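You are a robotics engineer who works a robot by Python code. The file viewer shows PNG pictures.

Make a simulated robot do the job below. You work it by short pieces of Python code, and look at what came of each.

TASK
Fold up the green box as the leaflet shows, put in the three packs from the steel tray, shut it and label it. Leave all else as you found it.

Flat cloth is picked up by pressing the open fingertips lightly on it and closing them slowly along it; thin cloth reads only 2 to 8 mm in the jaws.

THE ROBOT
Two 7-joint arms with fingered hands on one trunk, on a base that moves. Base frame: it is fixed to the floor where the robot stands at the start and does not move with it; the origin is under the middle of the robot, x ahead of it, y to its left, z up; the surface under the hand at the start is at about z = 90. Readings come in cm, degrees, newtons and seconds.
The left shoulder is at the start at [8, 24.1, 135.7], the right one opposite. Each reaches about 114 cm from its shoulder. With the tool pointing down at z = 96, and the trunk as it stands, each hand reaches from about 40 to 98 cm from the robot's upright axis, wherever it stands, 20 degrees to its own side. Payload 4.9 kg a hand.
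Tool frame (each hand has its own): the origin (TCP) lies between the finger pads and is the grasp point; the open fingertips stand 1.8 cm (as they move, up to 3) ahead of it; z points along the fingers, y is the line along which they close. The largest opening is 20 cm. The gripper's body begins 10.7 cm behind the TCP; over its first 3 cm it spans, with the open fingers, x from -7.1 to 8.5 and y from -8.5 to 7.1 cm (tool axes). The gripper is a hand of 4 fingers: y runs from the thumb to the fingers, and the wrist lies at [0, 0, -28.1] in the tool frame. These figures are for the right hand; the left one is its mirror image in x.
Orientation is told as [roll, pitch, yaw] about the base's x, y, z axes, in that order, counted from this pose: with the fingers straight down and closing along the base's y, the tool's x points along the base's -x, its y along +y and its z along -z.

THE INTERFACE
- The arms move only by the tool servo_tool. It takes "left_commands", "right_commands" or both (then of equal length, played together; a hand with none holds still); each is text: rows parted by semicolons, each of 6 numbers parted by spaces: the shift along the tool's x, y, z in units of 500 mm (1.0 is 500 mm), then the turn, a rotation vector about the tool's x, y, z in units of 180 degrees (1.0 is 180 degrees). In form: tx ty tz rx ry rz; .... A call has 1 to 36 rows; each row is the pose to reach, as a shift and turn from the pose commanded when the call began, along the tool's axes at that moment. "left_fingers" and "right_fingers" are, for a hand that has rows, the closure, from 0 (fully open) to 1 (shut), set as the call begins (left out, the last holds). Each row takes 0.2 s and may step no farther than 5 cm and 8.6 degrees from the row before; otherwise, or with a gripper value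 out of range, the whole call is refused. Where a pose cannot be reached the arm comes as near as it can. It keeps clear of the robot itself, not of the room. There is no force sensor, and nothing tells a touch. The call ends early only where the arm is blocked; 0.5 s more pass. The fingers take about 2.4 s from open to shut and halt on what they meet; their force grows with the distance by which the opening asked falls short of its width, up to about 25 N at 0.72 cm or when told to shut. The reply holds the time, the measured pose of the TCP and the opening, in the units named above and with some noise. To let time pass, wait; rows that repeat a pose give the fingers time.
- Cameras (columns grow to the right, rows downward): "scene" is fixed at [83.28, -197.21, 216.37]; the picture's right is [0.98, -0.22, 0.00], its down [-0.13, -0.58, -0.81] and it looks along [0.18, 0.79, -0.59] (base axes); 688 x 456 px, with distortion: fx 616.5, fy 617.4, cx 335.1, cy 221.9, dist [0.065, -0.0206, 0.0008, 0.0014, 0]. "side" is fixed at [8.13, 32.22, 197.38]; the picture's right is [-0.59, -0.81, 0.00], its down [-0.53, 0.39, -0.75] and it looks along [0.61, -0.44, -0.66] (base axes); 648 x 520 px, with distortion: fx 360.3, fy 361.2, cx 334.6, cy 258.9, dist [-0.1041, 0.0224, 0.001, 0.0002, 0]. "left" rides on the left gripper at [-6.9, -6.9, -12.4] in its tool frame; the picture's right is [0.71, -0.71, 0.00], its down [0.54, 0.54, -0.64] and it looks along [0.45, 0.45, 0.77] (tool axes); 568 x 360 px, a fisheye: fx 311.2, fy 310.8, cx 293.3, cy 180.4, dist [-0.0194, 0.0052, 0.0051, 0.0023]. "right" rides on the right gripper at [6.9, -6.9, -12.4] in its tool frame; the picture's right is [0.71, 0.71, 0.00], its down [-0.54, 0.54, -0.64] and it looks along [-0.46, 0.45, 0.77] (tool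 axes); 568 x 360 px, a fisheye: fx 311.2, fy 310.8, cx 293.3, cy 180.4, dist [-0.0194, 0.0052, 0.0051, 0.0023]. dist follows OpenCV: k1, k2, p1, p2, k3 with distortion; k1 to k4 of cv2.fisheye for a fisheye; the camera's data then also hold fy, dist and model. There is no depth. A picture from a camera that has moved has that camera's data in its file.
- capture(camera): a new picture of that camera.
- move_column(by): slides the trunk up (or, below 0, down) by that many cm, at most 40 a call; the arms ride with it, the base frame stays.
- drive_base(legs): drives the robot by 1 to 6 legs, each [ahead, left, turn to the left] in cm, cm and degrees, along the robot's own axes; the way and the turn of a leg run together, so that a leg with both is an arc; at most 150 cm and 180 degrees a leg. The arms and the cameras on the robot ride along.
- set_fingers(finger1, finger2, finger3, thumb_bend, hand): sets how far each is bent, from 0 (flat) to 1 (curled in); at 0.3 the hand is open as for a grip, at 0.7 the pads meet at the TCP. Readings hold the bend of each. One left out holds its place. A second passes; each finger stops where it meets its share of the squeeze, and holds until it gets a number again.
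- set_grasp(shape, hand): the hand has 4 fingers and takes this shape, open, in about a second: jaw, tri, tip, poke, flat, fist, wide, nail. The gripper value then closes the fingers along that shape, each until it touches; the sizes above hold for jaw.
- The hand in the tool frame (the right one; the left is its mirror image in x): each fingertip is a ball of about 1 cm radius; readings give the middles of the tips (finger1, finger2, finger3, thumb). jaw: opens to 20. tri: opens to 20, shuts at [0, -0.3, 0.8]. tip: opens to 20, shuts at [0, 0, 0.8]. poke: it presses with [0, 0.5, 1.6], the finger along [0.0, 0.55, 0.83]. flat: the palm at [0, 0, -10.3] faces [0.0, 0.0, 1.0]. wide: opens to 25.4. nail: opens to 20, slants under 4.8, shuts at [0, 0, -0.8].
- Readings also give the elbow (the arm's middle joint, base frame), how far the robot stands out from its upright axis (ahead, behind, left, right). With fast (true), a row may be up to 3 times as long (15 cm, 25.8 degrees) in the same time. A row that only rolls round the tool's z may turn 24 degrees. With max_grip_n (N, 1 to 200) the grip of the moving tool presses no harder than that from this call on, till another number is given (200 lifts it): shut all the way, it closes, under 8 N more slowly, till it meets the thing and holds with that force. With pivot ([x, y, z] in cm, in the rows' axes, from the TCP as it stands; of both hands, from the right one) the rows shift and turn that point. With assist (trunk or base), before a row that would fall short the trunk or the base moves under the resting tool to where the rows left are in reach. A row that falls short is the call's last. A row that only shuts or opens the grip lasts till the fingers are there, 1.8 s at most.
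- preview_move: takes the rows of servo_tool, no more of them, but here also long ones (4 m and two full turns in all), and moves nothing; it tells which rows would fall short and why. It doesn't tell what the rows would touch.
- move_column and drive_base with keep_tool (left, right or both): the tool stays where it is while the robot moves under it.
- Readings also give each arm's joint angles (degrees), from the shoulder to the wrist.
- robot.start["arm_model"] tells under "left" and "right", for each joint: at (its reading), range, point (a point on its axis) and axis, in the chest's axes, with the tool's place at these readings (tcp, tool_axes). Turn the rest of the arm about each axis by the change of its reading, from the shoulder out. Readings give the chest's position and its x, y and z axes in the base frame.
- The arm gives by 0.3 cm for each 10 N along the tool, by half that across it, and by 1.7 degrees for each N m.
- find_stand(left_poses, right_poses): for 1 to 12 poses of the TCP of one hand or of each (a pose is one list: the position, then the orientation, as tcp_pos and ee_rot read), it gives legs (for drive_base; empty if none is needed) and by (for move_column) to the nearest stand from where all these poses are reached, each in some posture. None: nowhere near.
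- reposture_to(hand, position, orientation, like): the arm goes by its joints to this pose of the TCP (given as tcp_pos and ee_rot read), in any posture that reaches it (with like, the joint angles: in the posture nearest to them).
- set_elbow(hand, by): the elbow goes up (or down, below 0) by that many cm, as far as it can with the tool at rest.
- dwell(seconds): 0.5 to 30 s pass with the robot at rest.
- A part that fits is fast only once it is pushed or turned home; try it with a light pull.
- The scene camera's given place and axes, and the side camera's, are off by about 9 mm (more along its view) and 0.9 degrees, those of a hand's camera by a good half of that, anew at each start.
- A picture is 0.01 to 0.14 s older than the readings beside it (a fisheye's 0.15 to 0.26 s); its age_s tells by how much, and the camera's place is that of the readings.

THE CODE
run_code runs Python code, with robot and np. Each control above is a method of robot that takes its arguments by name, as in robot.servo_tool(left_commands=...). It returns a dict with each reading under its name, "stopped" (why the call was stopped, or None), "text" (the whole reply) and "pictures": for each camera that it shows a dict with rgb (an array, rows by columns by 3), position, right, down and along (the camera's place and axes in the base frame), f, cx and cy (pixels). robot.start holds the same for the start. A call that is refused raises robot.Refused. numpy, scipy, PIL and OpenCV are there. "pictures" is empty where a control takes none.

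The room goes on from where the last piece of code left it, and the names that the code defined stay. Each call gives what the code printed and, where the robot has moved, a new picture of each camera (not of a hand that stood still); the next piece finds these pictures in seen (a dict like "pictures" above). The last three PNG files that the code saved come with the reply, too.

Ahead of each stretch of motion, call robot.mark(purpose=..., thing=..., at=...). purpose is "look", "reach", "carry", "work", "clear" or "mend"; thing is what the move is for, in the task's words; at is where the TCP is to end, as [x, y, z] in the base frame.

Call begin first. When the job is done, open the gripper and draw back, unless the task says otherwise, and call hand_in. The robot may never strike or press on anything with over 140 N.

Request:
begin()

```text
The code runs in /workdir/runs/start0.
clock: 0.0
left_tcp_pos: [64.56, 24.15, 112.57]
left_ee_rot: [0.0, 0.0, 0.0]
left_gripper_width: 19.99
left_shape: jaw
left_bend: [0.3, 0.3, 0.3, 0.3]
left_fingertips: [[-10.91, 0.02, 0.78], [0.03, 11.05, 0.72], [10.98, -0.02, 0.81], [-0.03, -10.96, 0.83]]
left_joint angles: [47.6, 72.8, -68.5, 110.0, 79.7, -115.4, 146.7]
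left_elbow: [40.01, 53.27, 124.13]
right_tcp_pos: [64.41, -21.09, 111.3]
right_ee_rot: [0.0, 0.1, -0.1]
right_gripper_width: 19.98
right_shape: jaw
right_bend: [0.3, 0.3, 0.3, 0.3]
right_fingertips: [[10.91, 0.05, 0.75], [0.05, 10.95, 0.83], [-10.85, -0.04, 0.82], [-0.01, -11.0, 0.77]]
right_joint angles: [45.9, 74.5, -72.1, 110.3, 80.7, -111.7, -29.8]
right_elbow: [41.39, -52.33, 124.97]
trunk travel left (down, up): [-37.5, 46.5]
robot x, y, heading: [0.05, 0.12, 0.0]
stands out: [76.7, 30.0, 62.5, 61.5]
chest position: [0.65, 0.04, 135.66]
chest axes: [[1.0, 0.0, -0.0049], [0.0, 1.0, -0.0001], [0.0049, 0.0001, 1.0]]
at 0 s; pictures: scene, right, left, side
```

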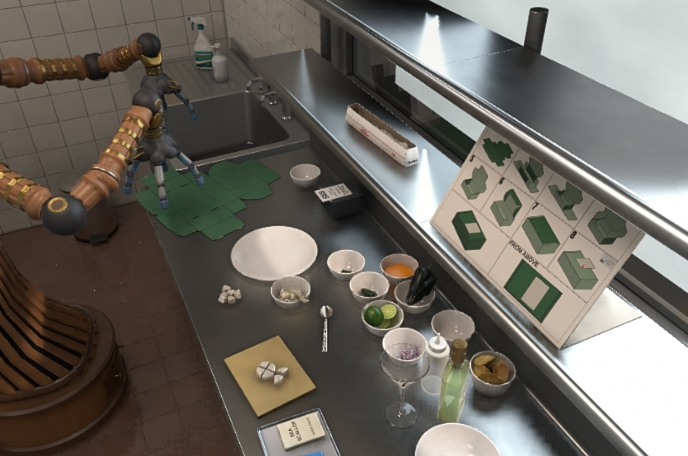

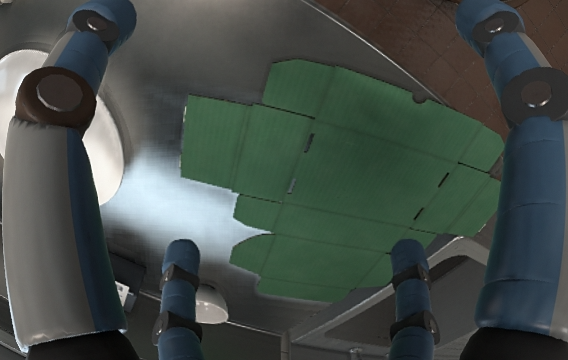

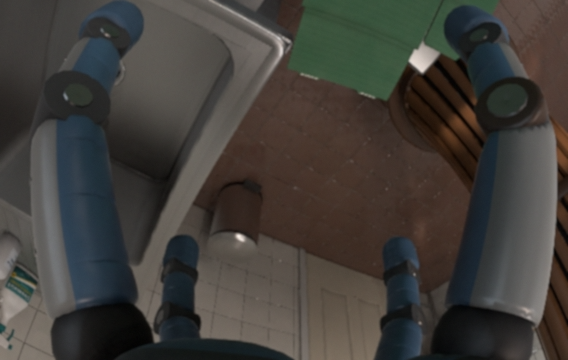

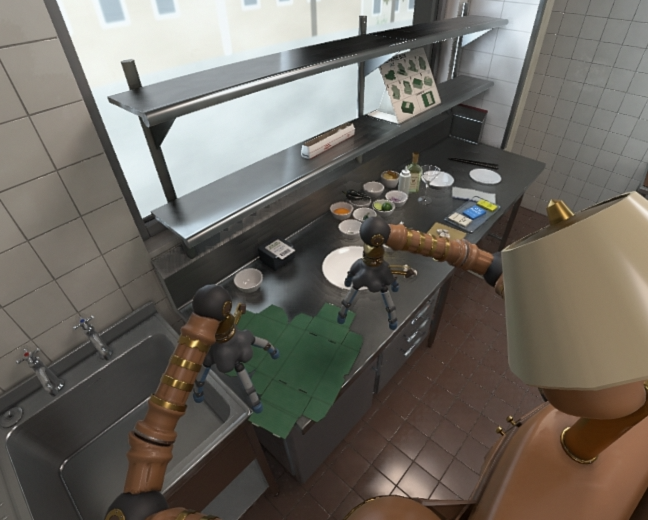

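```python
from PIL import Image
import cv2, os
print(robot.start.keys())
P=robot.start['pictures']
for k,v in P.items():
    print(k,{a:(b if a!='rgb' else b.shape) for a,b in v.items()})
def save(img,name,box=None,s=1):
    im=Image.fromarray(img)
    if box: im=im.crop(box)
    if s!=1: im=im.resize((int(im.width*s),int(im.height*s)),Image.LANCZOS)
    im.save(name)
save(P['scene']['rgb'],'a.png',(420,110,660,360),4.5)
save(P['scene']['rgb'],'b.png',(110,130,380,290),4)
save(P['side']['rgb'],'c.png',(190,210,430,450),4)
print(robot.start['arm_model'])
print(os.listdir('.'))
```

```text
dict_keys(['stopped', 'text', 'clock', 'left_tcp_pos', 'left_ee_rot', 'left_gripper_width', 'left_shape', 'left_bend', 'left_fingertips', 'left_joint angles', 'left_elbow', 'right_tcp_pos', 'right_ee_rot', 'right_gripper_width', 'right_shape', 'right_bend', 'right_fingertips', 'right_joint angles', 'right_elbow', 'trunk travel left (down, up)', 'robot x, y, heading', 'stands out', 'chest position', 'chest axes', 'pictures', 'arm_model'])
scene {'position': array([  83.28, -197.21,  216.37]), 'right': array([ 0.9759, -0.2184,  0.    ]), 'down': array([-0.1287, -0.5752, -0.8078]), 'along': array([ 0.1764,  0.7883, -0.5894]), 'f': 616.5, 'cx': 335.1, 'cy': 221.9, 'fy': 617.4, 'dist': array([ 0.065 , -0.0206,  0.0008,  0.0014,  0.    ]), 'model': 'radial', 'age_s': 0.075, 'rgb': (456, 688, 3)}
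right {'position': array([ 57.43, -27.91, 123.54]), 'right': array([-0.7064,  0.7078,  0.002 ]), 'down': array([0.5432, 0.5403, 0.6426]), 'along': array([ 0.4537,  0.4551, -0.7662]), 'f': 311.2, 'cx': 293.3, 'cy': 180.4, 'fy': 310.8, 'dist': array([-0.0194,  0.0052,  0.0051,  0.0023]), 'model': 'fisheye', 'age_s': 0.204, 'rgb': (360, 568, 3)}
left {'position': array([ 71.52,  17.28, 125.11]), 'right': array([-7.077e-01, -7.065e-01,  2.000e-04]), 'down': array([-0.5406,  0.5416,  0.6438]), 'along': array([-0.4549,  0.4555, -0.7652]), 'f': 311.2, 'cx': 293.3, 'cy': 180.4, 'fy': 310.8, 'dist': array([-0.0194,  0.0052,  0.0051,  0.0023]), 'model': 'fisheye', 'age_s': 0.227, 'rgb': (360, 568, 3)}
side {'position': array([  8.13,  32.22, 197.38]), 'right': array([-0.5882, -0.8087,  0.    ]), 'down': array([-0.533 ,  0.3877, -0.752 ]), 'along': array([ 0.6081, -0.4424, -0.6591]), 'f': 360.3, 'cx': 334.6, 'cy': 258.9, 'fy': 361.2, 'dist': array([-0.1041,  0.0224,  0.001 ,  0.0002,  0.    ]), 'model': 'radial', 'age_s': 0.081, 'rgb': (520, 648, 3)}
{'left': {'at': [47.61, 72.82, -68.47, 110.01, 79.73, -115.39, 146.75], 'range': [[-107.0, 107.0], [-66.0, 124.0], [-147.0, 147.0], [2.0, 147.0], [-164.0, 164.0], [-115.0, 115.0], [-172.0, 172.0]], 'point': [[7.28, 24.08, 11.08], [7.33, 24.08, 0.05], [15.99, 33.55, -3.87], [39.34, 53.37, -11.54], [49.42, 45.36, -6.46], [63.22, 24.15, 5.69], [63.29, 24.16, -1.31]], 'axis': [[-0.0049, -0.0001, 1.0], [0.7385, -0.6742, 0.0036], [-0.6456, -0.7056, 0.2921], [0.0902, -0.4503, -0.8883], [-0.4916, 0.7556, -0.4329], [-0.8362, -0.5484, -0.0076], [-0.0089, -0.0003, 1.0]], 'slides': [False, False, False, False, False, False, False], 'tcp': [63.47, 24.16, -22.38], 'tool_axes': [[-1.0, -0.0001, -0.0089], [-0.0001, 1.0, 0.0003], [0.0089, 0.0003, -1.0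]]}, 'right': {'at': [45.89, 74.51, -72.06, 110.33, 80.68, -111.71, -29.81], 'range': [[-107.0, 107.0], [-66.0, 124.0], [-147.0, 147.0], [2.0, 147.0], [-164.0, 164.0], [-115.0, 115.0], [-172.0, 172.0]], 'point': [[7.28, -24.1, 11.08], [7.33, -24.1, 0.05], [16.35, -33.39, -3.49], [40.45, -52.55, -10.5], [50.19, -43.72, -6.16], [63.08, -21.09, 4.32], [63.14, -21.1, -2.68]], 'axis': [[0.0049, 0.0001, -1.0], [-0.7179, -0.6961, -0.0036], [0.6721, -0.6919, -0.2638], [-0.0489, -0.3969, 0.9165], [0.4592, 0.806, 0.3735], [0.8673, -0.4976, 0.0074], [0.0084, -0.0003, -1.0]], 'slides': [False, False, False, False, False, False, False], 'tcp': [63.31, -21.1, -23.75], 'tool_axes': [[-1.0, 0.0007, -0.0084], [0.0007, 1.0, -0.0003], [0.0084, -0.0003, -1.0]]}}
['now.json', '.link', '.new', 'a.png', '.mark', 'c.png', '.shown', 'printed.txt', 'pics', 'b.png']
at 0 s; pictures: a.png, b.png, c.png
```

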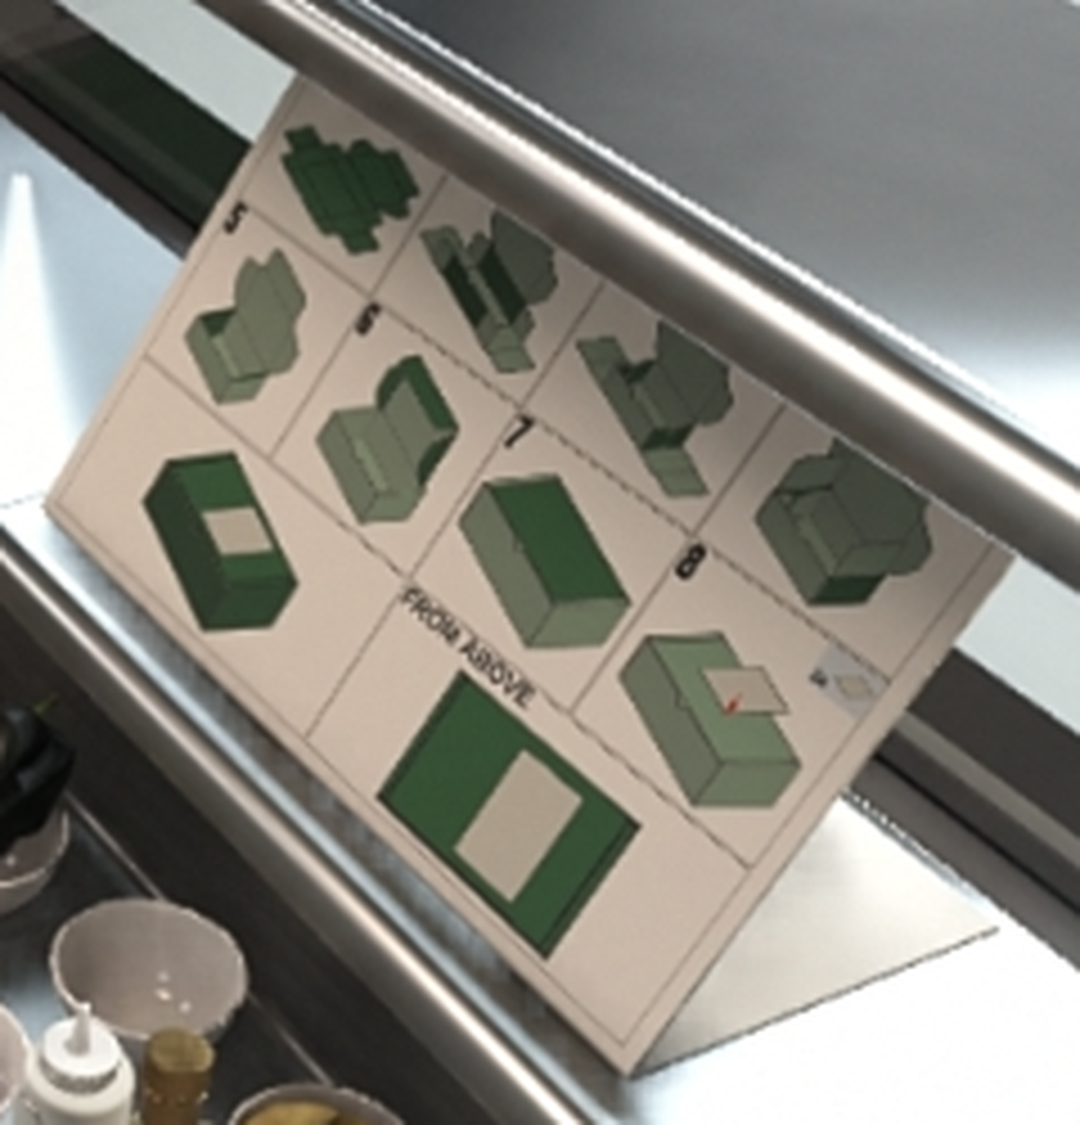

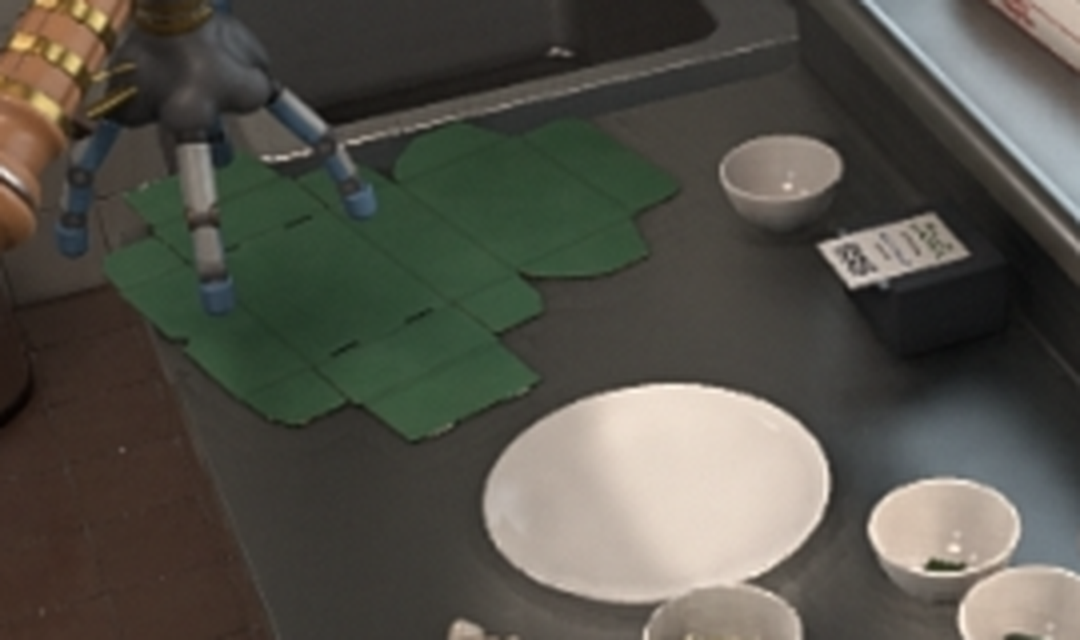

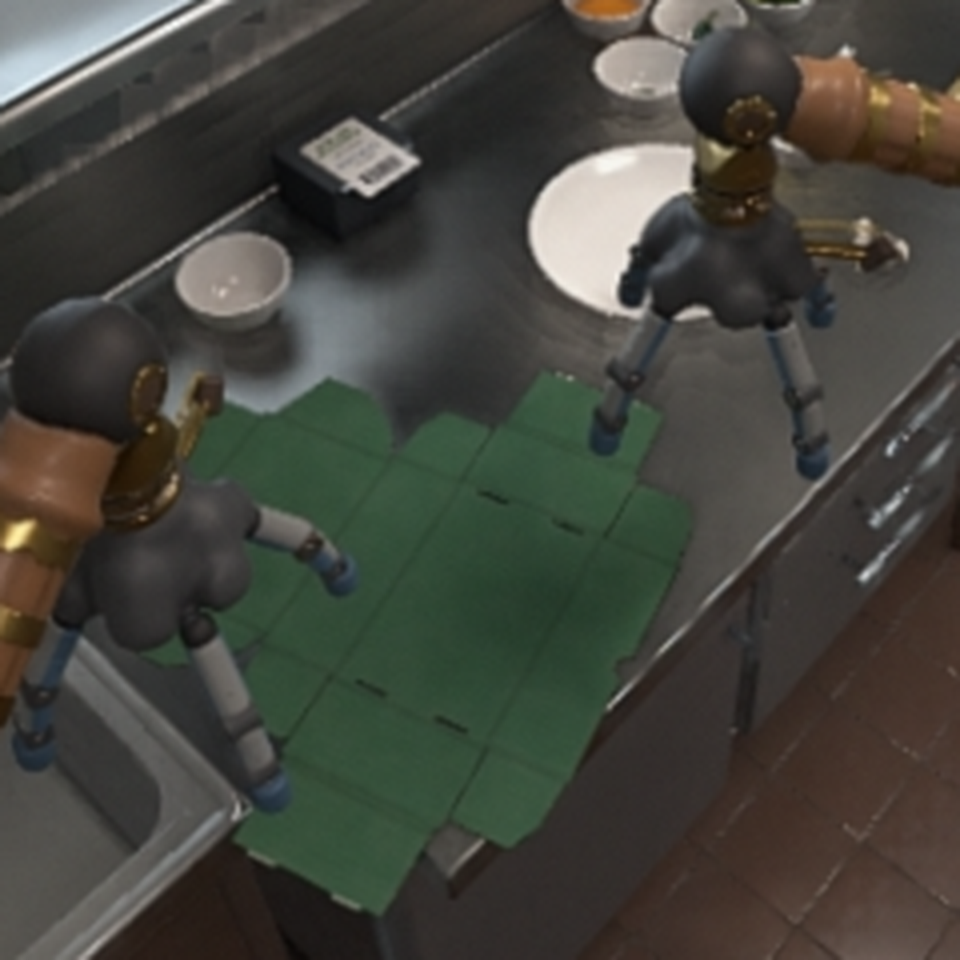

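```python
import inspect
r=robot.capture(camera='scene')
print(r.keys(), r['text'])
def cap(c,n=1):
    ims=[]
    for i in range(n):
        p=robot.capture(camera=c)['pictures'][c]; ims.append(p['rgb'].astype(np.float32))
    p=dict(p); p['rgb']=np.clip(np.mean(ims,0)+.5,0,255).astype(np.uint8); return p
def Rcam(p): return np.array([p['right'],p['down'],p['along']])
def Kc(p): return np.array([[p['f'],0,p['cx']],[0,p['fy'],p['cy']],[0,0,1.]])
def proj(p,X):
    X=np.asarray(X,float); sh=X.shape[:-1]
    Y=(X.reshape(-1,3)-p['position'])@Rcam(p).T
    d=p['dist']
    if p['model']=='fisheye':
        rr=np.hypot(Y[:,0],Y[:,1]); th=np.arctan2(rr,Y[:,2])
        td=th*(1+d[0]*th**2+d[1]*th**4+d[2]*th**6+d[3]*th**8)
        s=td/np.maximum(rr,1e-9); u=Y[:,0]*s; v=Y[:,1]*s
    else:
        x=Y[:,0]/Y[:,2]; y=Y[:,1]/Y[:,2]; r2=x*x+y*y
        k=1+d[0]*r2+d[1]*r2**2+d[4]*r2**3
        u=x*k+2*d[2]*x*y+d[3]*(r2+2*x*x); v=y*k+d[2]*(r2+2*y*y)+2*d[3]*x*y
    return np.stack([u*p['f']+p['cx'],v*p['fy']+p['cy']],-1).reshape(*sh,2)
def ray(p,uv):
    uv=np.asarray(uv,float).reshape(-1,1,2)
    if p['model']=='fisheye':
        x=(uv[:,0,0]-p['cx'])/p['f']; y=(uv[:,0,1]-p['cy'])/p['fy']; td=np.hypot(x,y); th=td.copy(); d=p['dist']
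        for i in range(20):
            f=th*(1+d[0]*th**2+d[1]*th**4+d[2]*th**6+d[3]*th**8)-td
            th-=f/(1+3*d[0]*th**2+5*d[1]*th**4+7*d[2]*th**6+9*d[3]*th**8)
        v=np.stack([x/td*np.sin(th),y/td*np.sin(th),np.cos(th)],-1)
    else:
        n=cv2.undistortPoints(uv,Kc(p),np.array(p['dist'],float))[:,0]
        v=np.c_[n,np.ones(len(n))]
    v=v@Rcam(p); return v/np.linalg.norm(v,axis=1)[:,None]
def hit(p,uv,z):
    v=ray(p,uv); t=(z-p['position'][2])/v[:,2]; return p['position']+v*t[:,None]
def tri(obs):
    A=np.zeros((3,3)); b=np.zeros(3)
    for p,uv in obs:
        v=ray(p,uv)[0]; M=np.eye(3)-np.outer(v,v); A+=M; b+=M@p['position']
    X=np.linalg.solve(A,b)
    return X,[np.round(proj(p,X)-np.array(uv),1) for p,uv in obs]
def ortho(p,x0,x1,y0,y1,z,s=12,grid=5,name=None,gain=1.0):
    # up = +x, left = +y
    xs=np.arange(x1,x0,-1/s); ys=np.arange(y1,y0,-1/s)
    X=np.stack(list(np.meshgrid(xs,ys,indexing='ij'))+[np.full((len(xs),len(ys)),z)],-1)
    uv=proj(p,X).astype(np.float32)
    im=cv2.remap(p['rgb'],uv[...,0],uv[...,1],cv2.INTER_CUBIC)
    im=np.clip(im.astype(float)*gain,0,255).astype(np.uint8).copy()
    if grid:
        for x in np.arange(np.ceil(x0/grid)*grid,x1,grid):
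            r=int(round((x1-x)*s)); cv2.line(im,(0,r),(10,r),(255,255,0),1); cv2.putText(im,'%g'%x,(12,r+4),0,.4,(255,255,0),1)
            for y in np.arange(np.ceil(y0/grid)*grid,y1,grid):
                c=int(round((y1-y)*s)); cv2.circle(im,(c,r),1,(255,255,0),-1)
        for y in np.arange(np.ceil(y0/grid)*grid,y1,grid):
            c=int(round((y1-y)*s)); cv2.line(im,(c,0),(c,10),(255,255,0),1); cv2.putText(im,'%g'%y,(c-8,22),0,.4,(255,255,0),1)
    if name: Image.fromarray(im).save(name)
    return im
S0={c:cap(c,8) for c in ['scene','side','left','right']}
# leaflet
src=np.float32([[420+300/4.5,110+70/4.5],[420+1020/4.5,110+550/4.5],[420+632/4.5,110+1078/4.5],[420+44/4.5,110+510/4.5]])
H=cv2.getPerspectiveTransform(src,np.float32([[30,60],[1370,60],[1370,1000],[30,1000]]))
Image.fromarray(cv2.warpPerspective(S0['scene']['rgb'],H,(1400,1040),flags=cv2.INTER_LANCZOS4)).save('a.png')
ortho(S0['right'],40,110,-40,35,90,name='b.png',gain=1.5)
ortho(S0['side'],40,110,-40,35,90,name='c.png',gain=1.7)
```

```text
dict_keys(['stopped', 'text', 'taken', 'pictures']) taken
at 0 s; pictures: a.png, b.png, c.png
```

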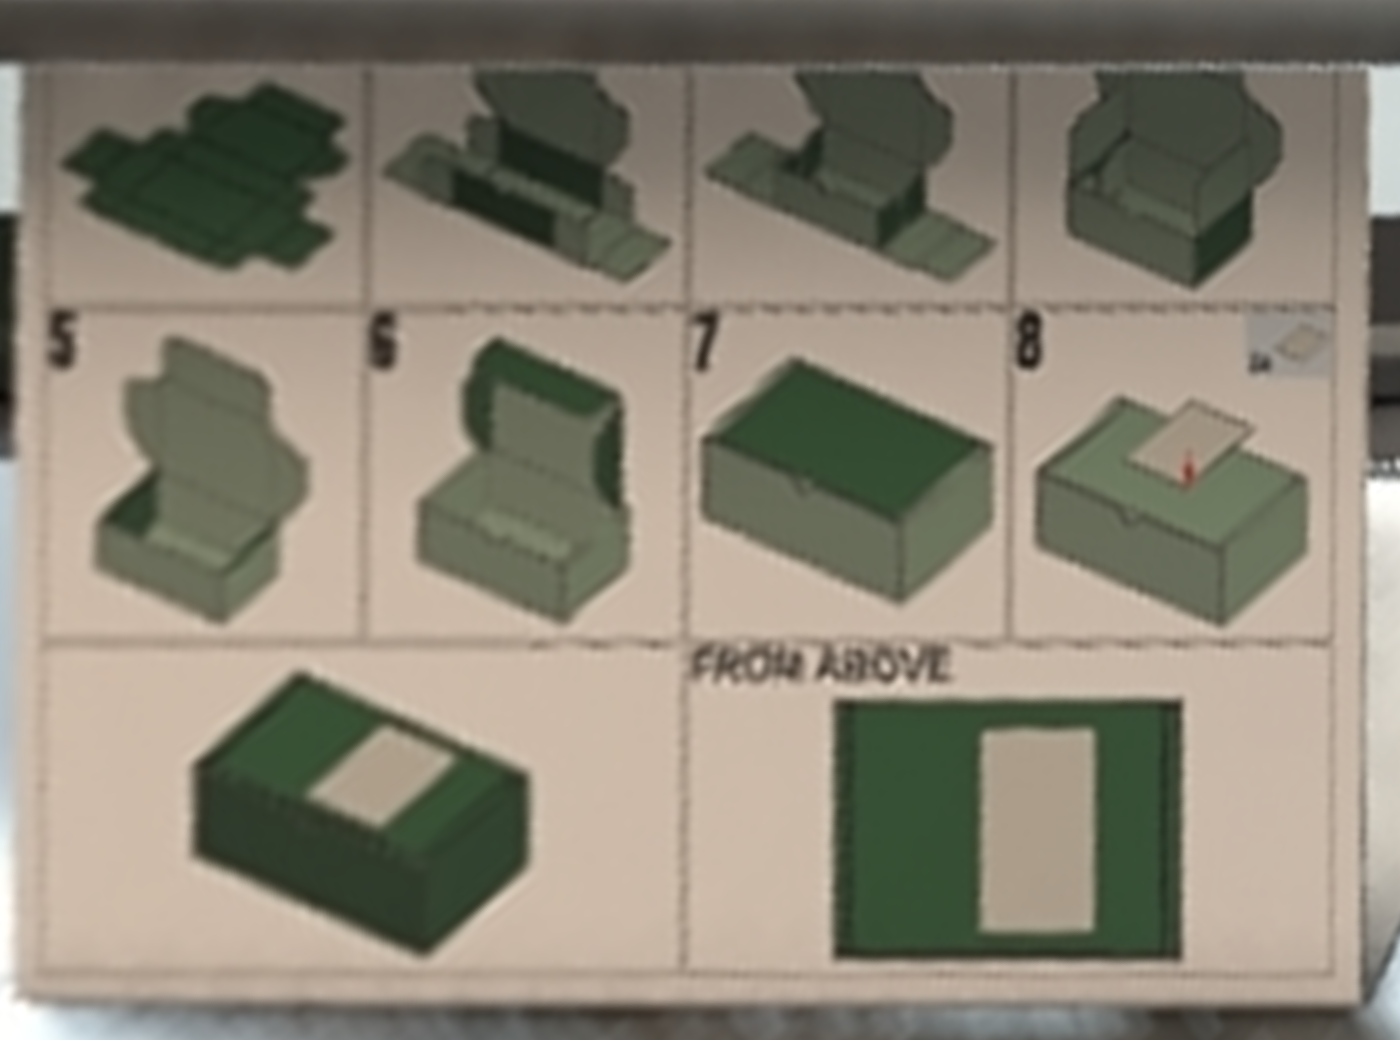

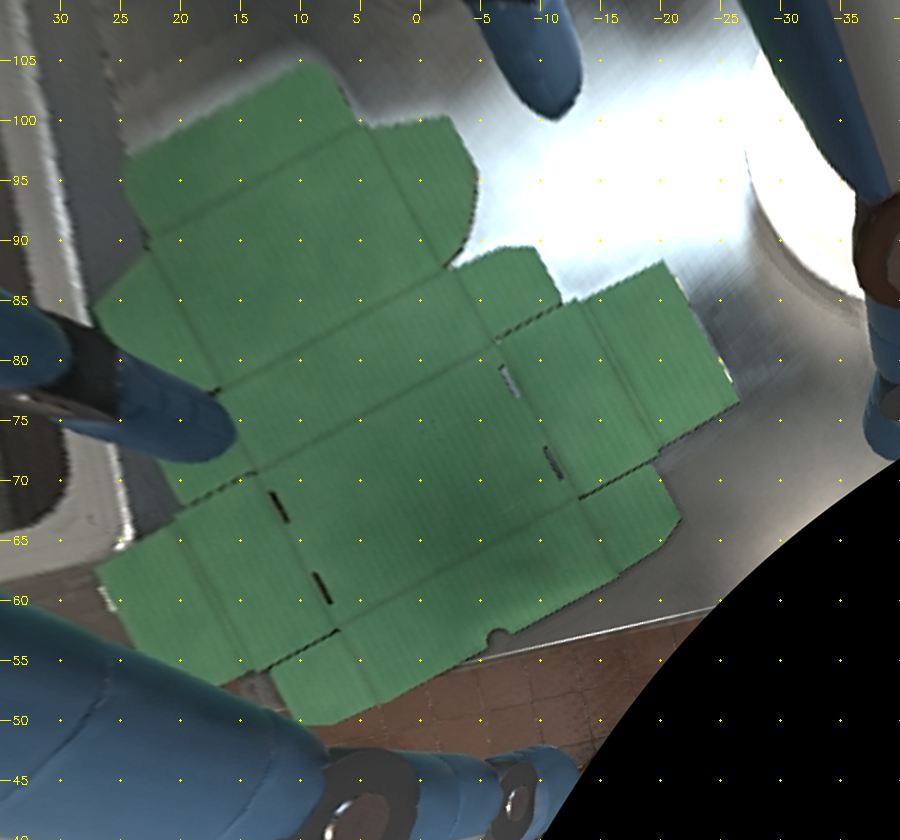

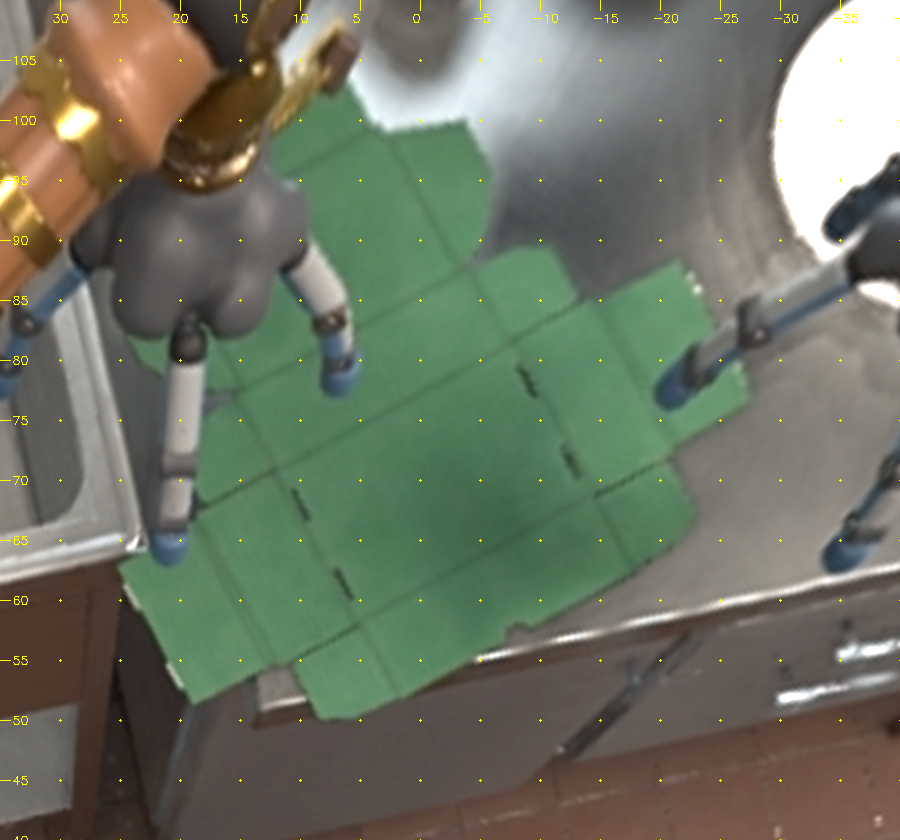

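```python
save(S0['side']['rgb'],'a.png',(400,140,530,260),8)
ortho(S0['scene'],30,160,-150,40,90,s=6,grid=10,name='b.png',gain=1.4)
ortho(S0['side'],30,160,-230,40,90,s=5,grid=10,name='c.png',gain=1.5)
```

```text
at 0 s; pictures: a.png, b.png, c.png
```

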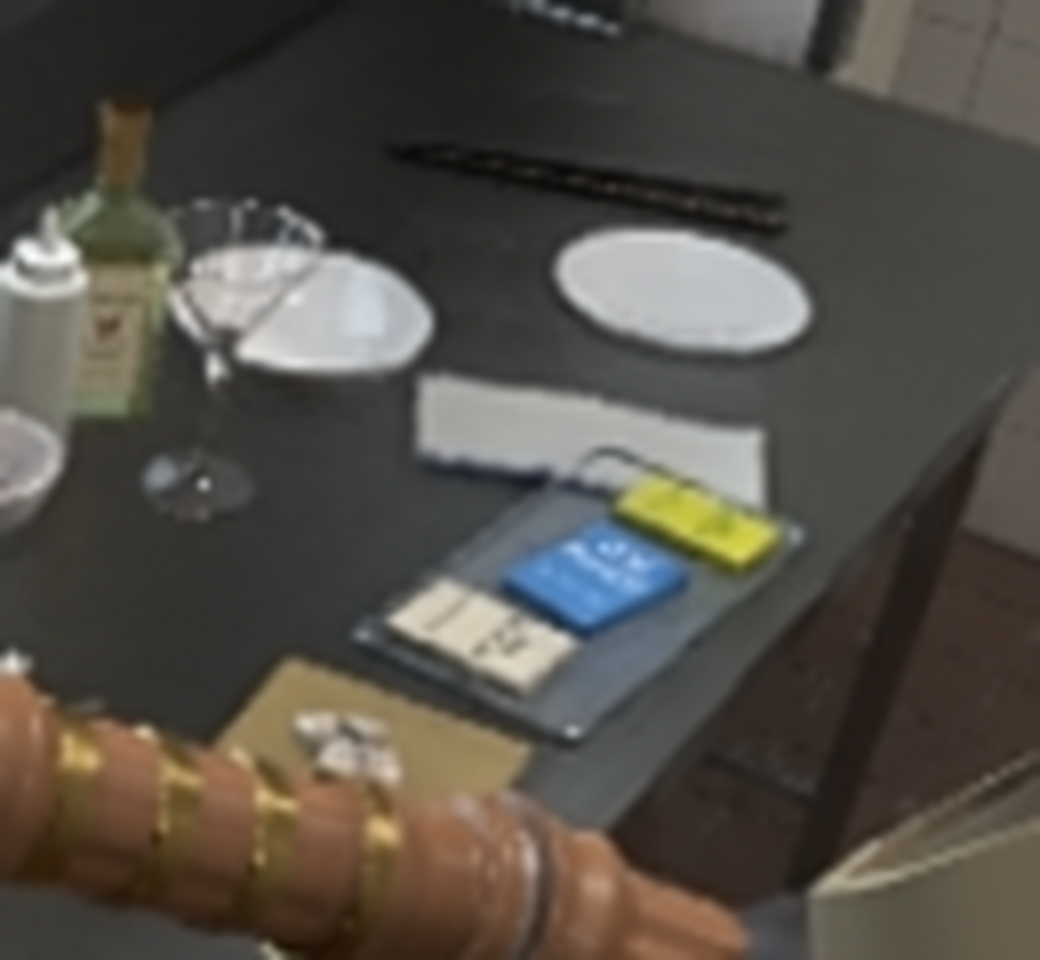

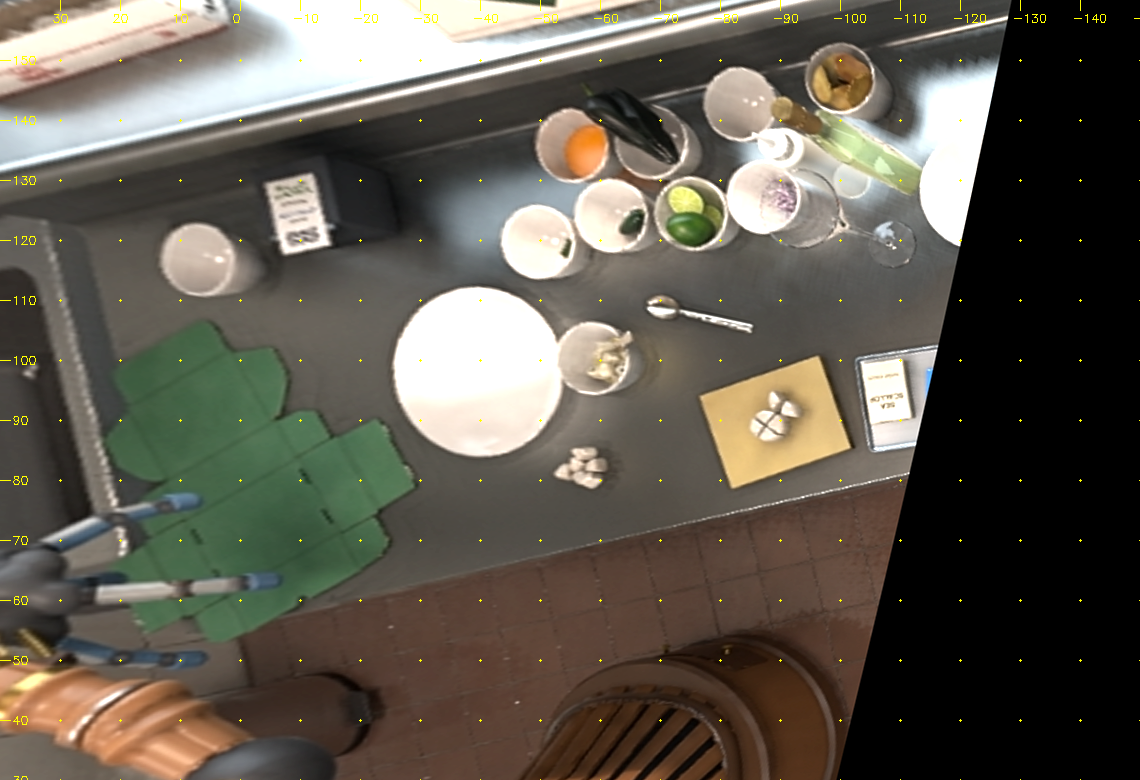

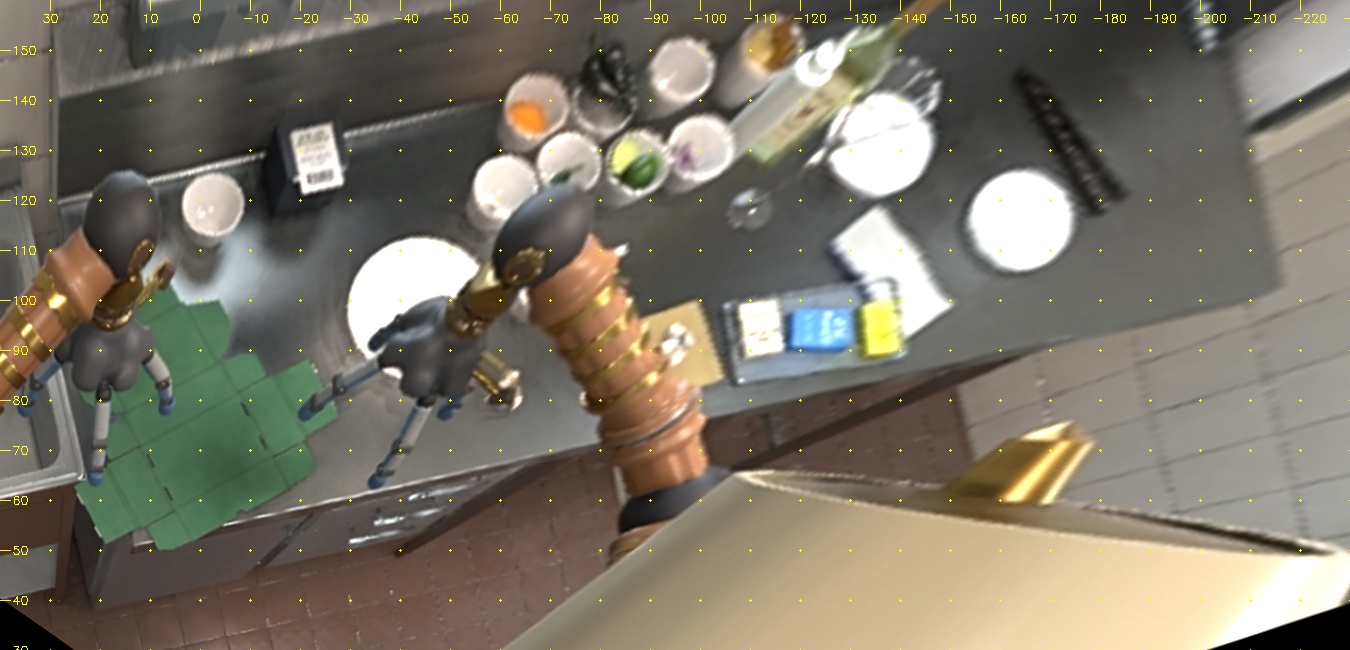

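```python
from scipy.spatial.transform import Rotation as Rot
def frame(cx,cy,yaw,z=90.0):
    # box frame: u to the right, v to the back, w up
    a=np.radians(yaw); V=np.array([np.cos(a),np.sin(a),0]); U=np.array([np.sin(a),-np.cos(a),0])
    return dict(o=np.array([cx,cy,z]),R=np.array([U,V,[0,0,1.]]).T,yaw=yaw)
def B2W(F,p): return F['o']+np.asarray(p,float)@F['R'].T
def W2B(F,p): return (np.asarray(p,float)-F['o'])@F['R']
def orthoB(p,F,u0,u1,v0,v1,w=0,s=18,grid=5,name=None,gain=1.0):
    us=np.arange(u0,u1,1/s); vs=np.arange(v1,v0,-1/s)
    Vv,Uu=np.meshgrid(vs,us,indexing='ij')
    X=B2W(F,np.stack([Uu,Vv,np.full_like(Uu,w)],-1))
    uv=proj(p,X).astype(np.float32)
    im=cv2.remap(p['rgb'],uv[...,0],uv[...,1],cv2.INTER_CUBIC)
    im=np.clip(im.astype(float)*gain,0,255).astype(np.uint8).copy()
    if grid:
        for v in np.arange(np.ceil(v0/grid)*grid,v1,grid):
            r=int(round((v1-v)*s)); cv2.putText(im,'%g'%v,(2,r+4),0,.4,(255,255,0),1)
            for u in np.arange(np.ceil(u0/grid)*grid,u1,grid):
                c=int(round((u-u0)*s)); cv2.circle(im,(c,r),1,(255,255,0),-1)
        for u in np.arange(np.ceil(u0/grid)*grid,u1,grid):
            c=int(round((u-u0)*s)); cv2.putText(im,'%g'%u,(c-8,12),0,.4,(255,255,0),1)
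    if name: Image.fromarray(im).save(name)
    return im
F=frame(69.6,0.2,28.3)
orthoB(S0['right'],F,-30,30,-20,40,90-90+0.2,s=20,name='a.png',gain=1.7)
save(np.clip(S0['right']['rgb']*1.5,0,255).astype(np.uint8),'b.png',None,2.5)
save(np.clip(S0['left']['rgb']*1.5,0,255).astype(np.uint8),'c.png',None,2.5)
```

```text
at 0 s; pictures: a.png, b.png, c.png
```

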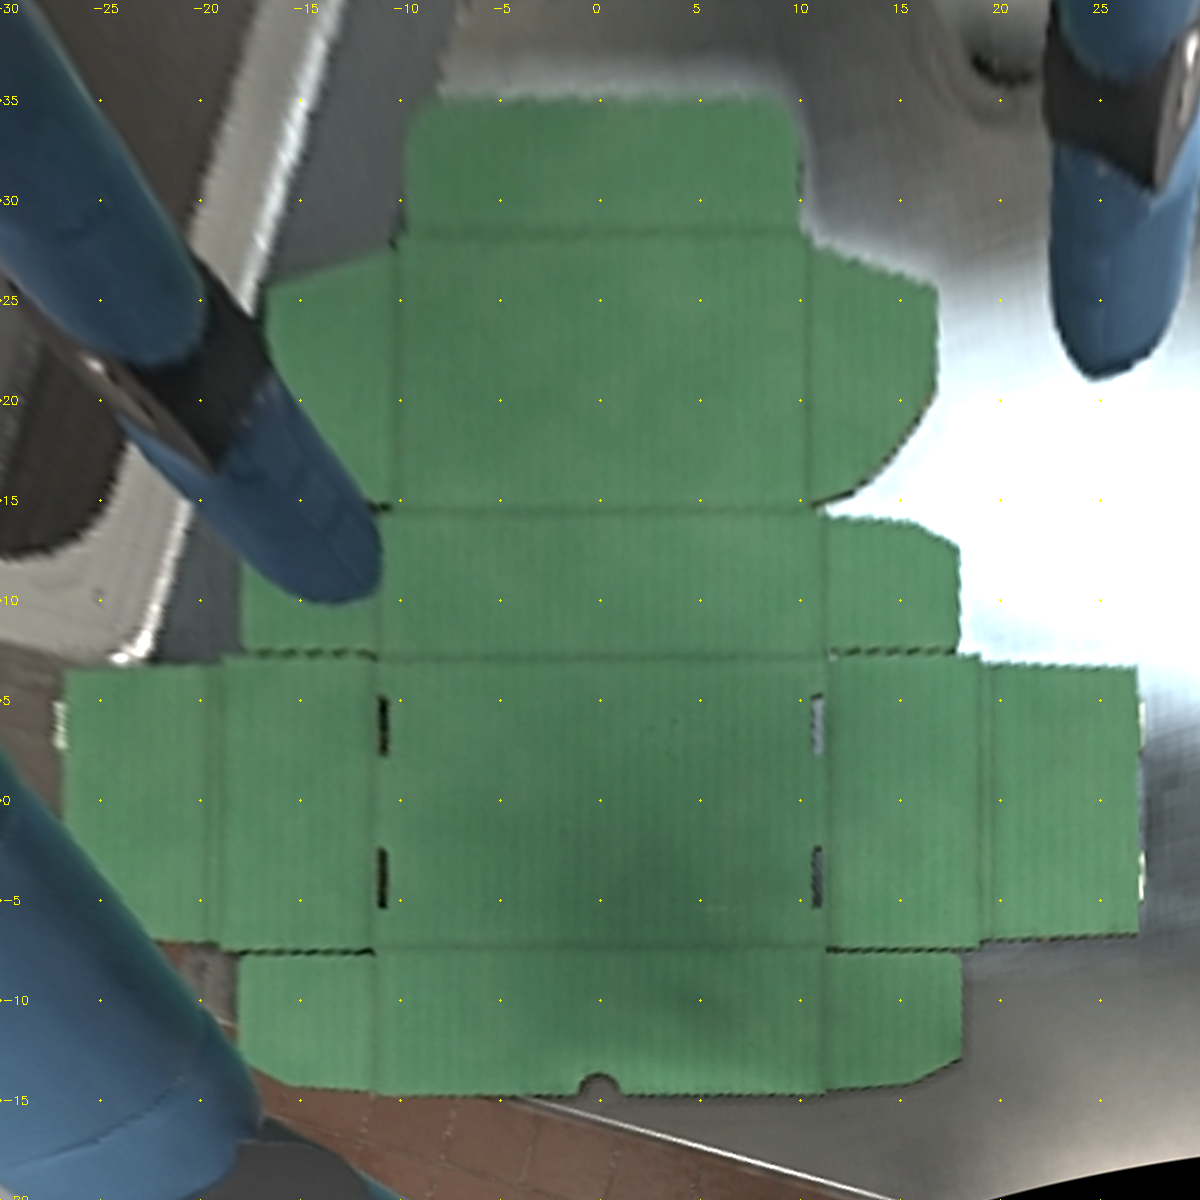

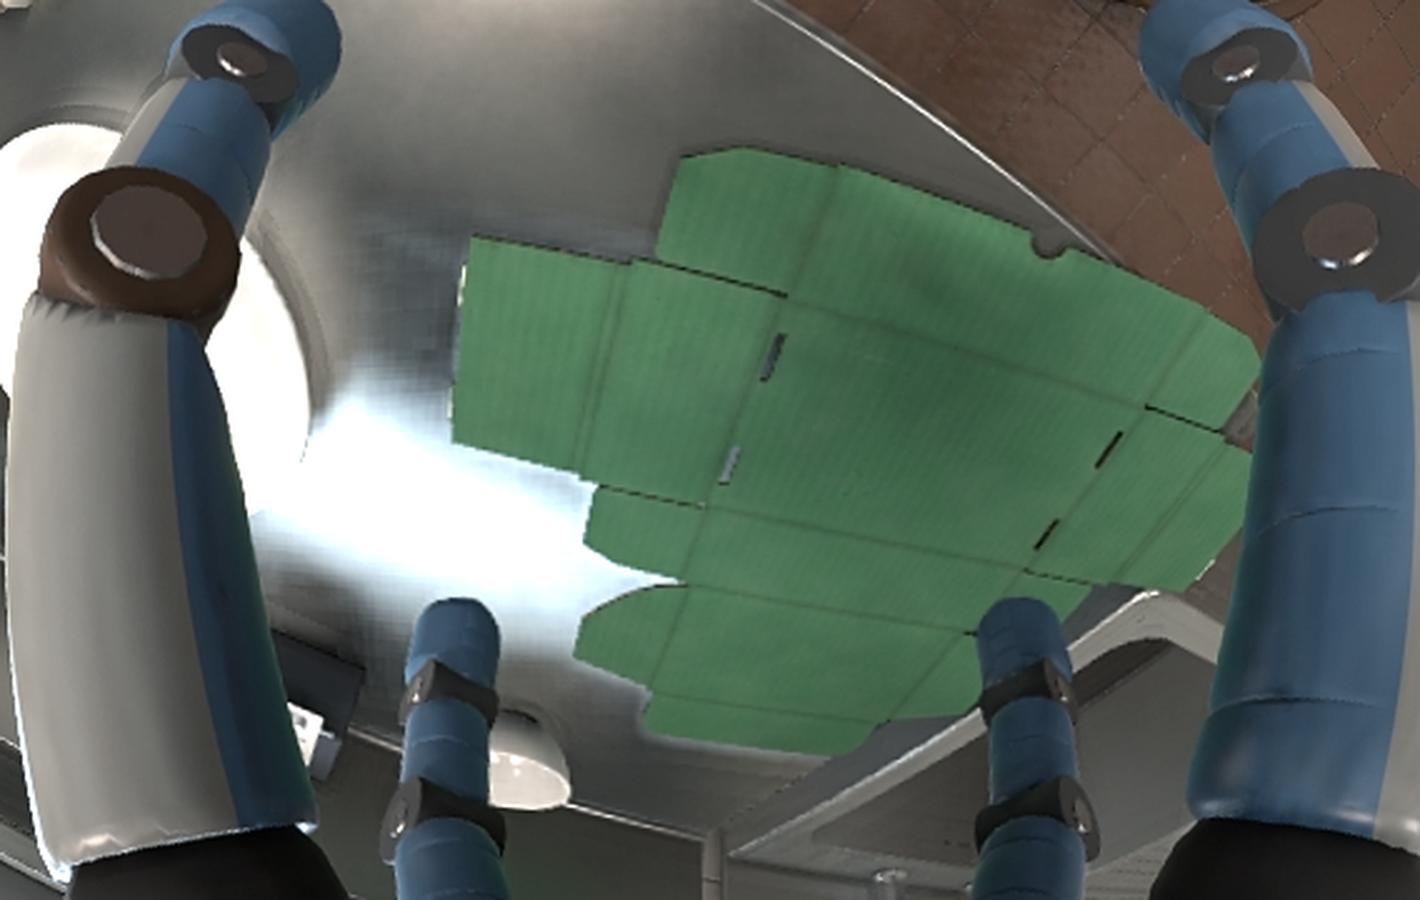

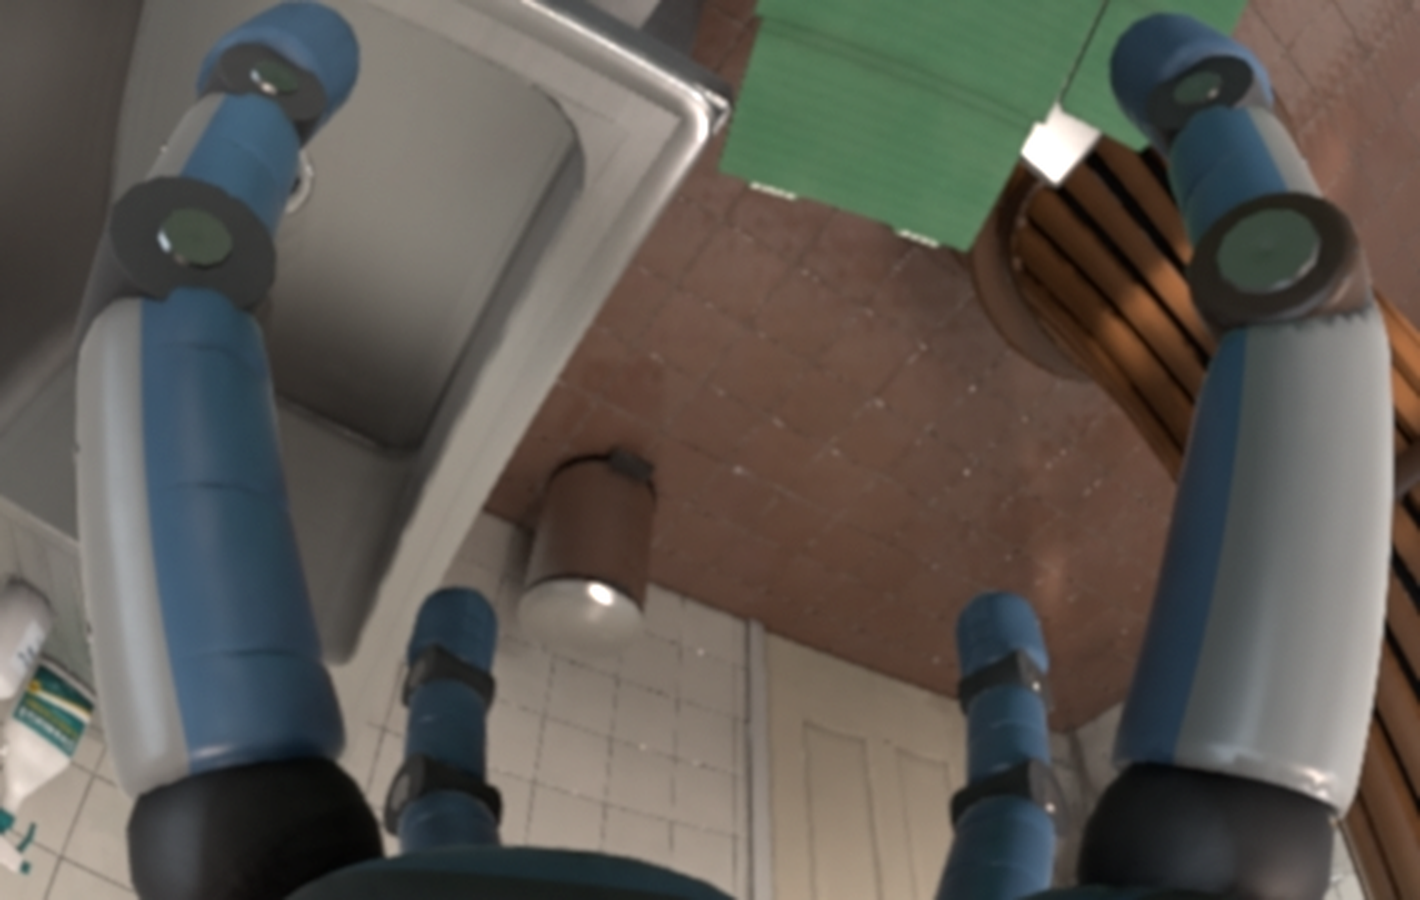

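```python
orthoB(S0['side'],F,-30,30,-20,40,0.2,s=20,name='a.png',gain=1.9)
orthoB(S0['scene'],F,-30,30,-20,40,0.2,s=20,name='b.png',gain=1.9)
orthoB(S0['left'],F,-35,-5,-20,15,0.2,s=30,name='c.png',gain=1.6)
```

```text
at 0 s; pictures: a.png, b.png, c.png
```

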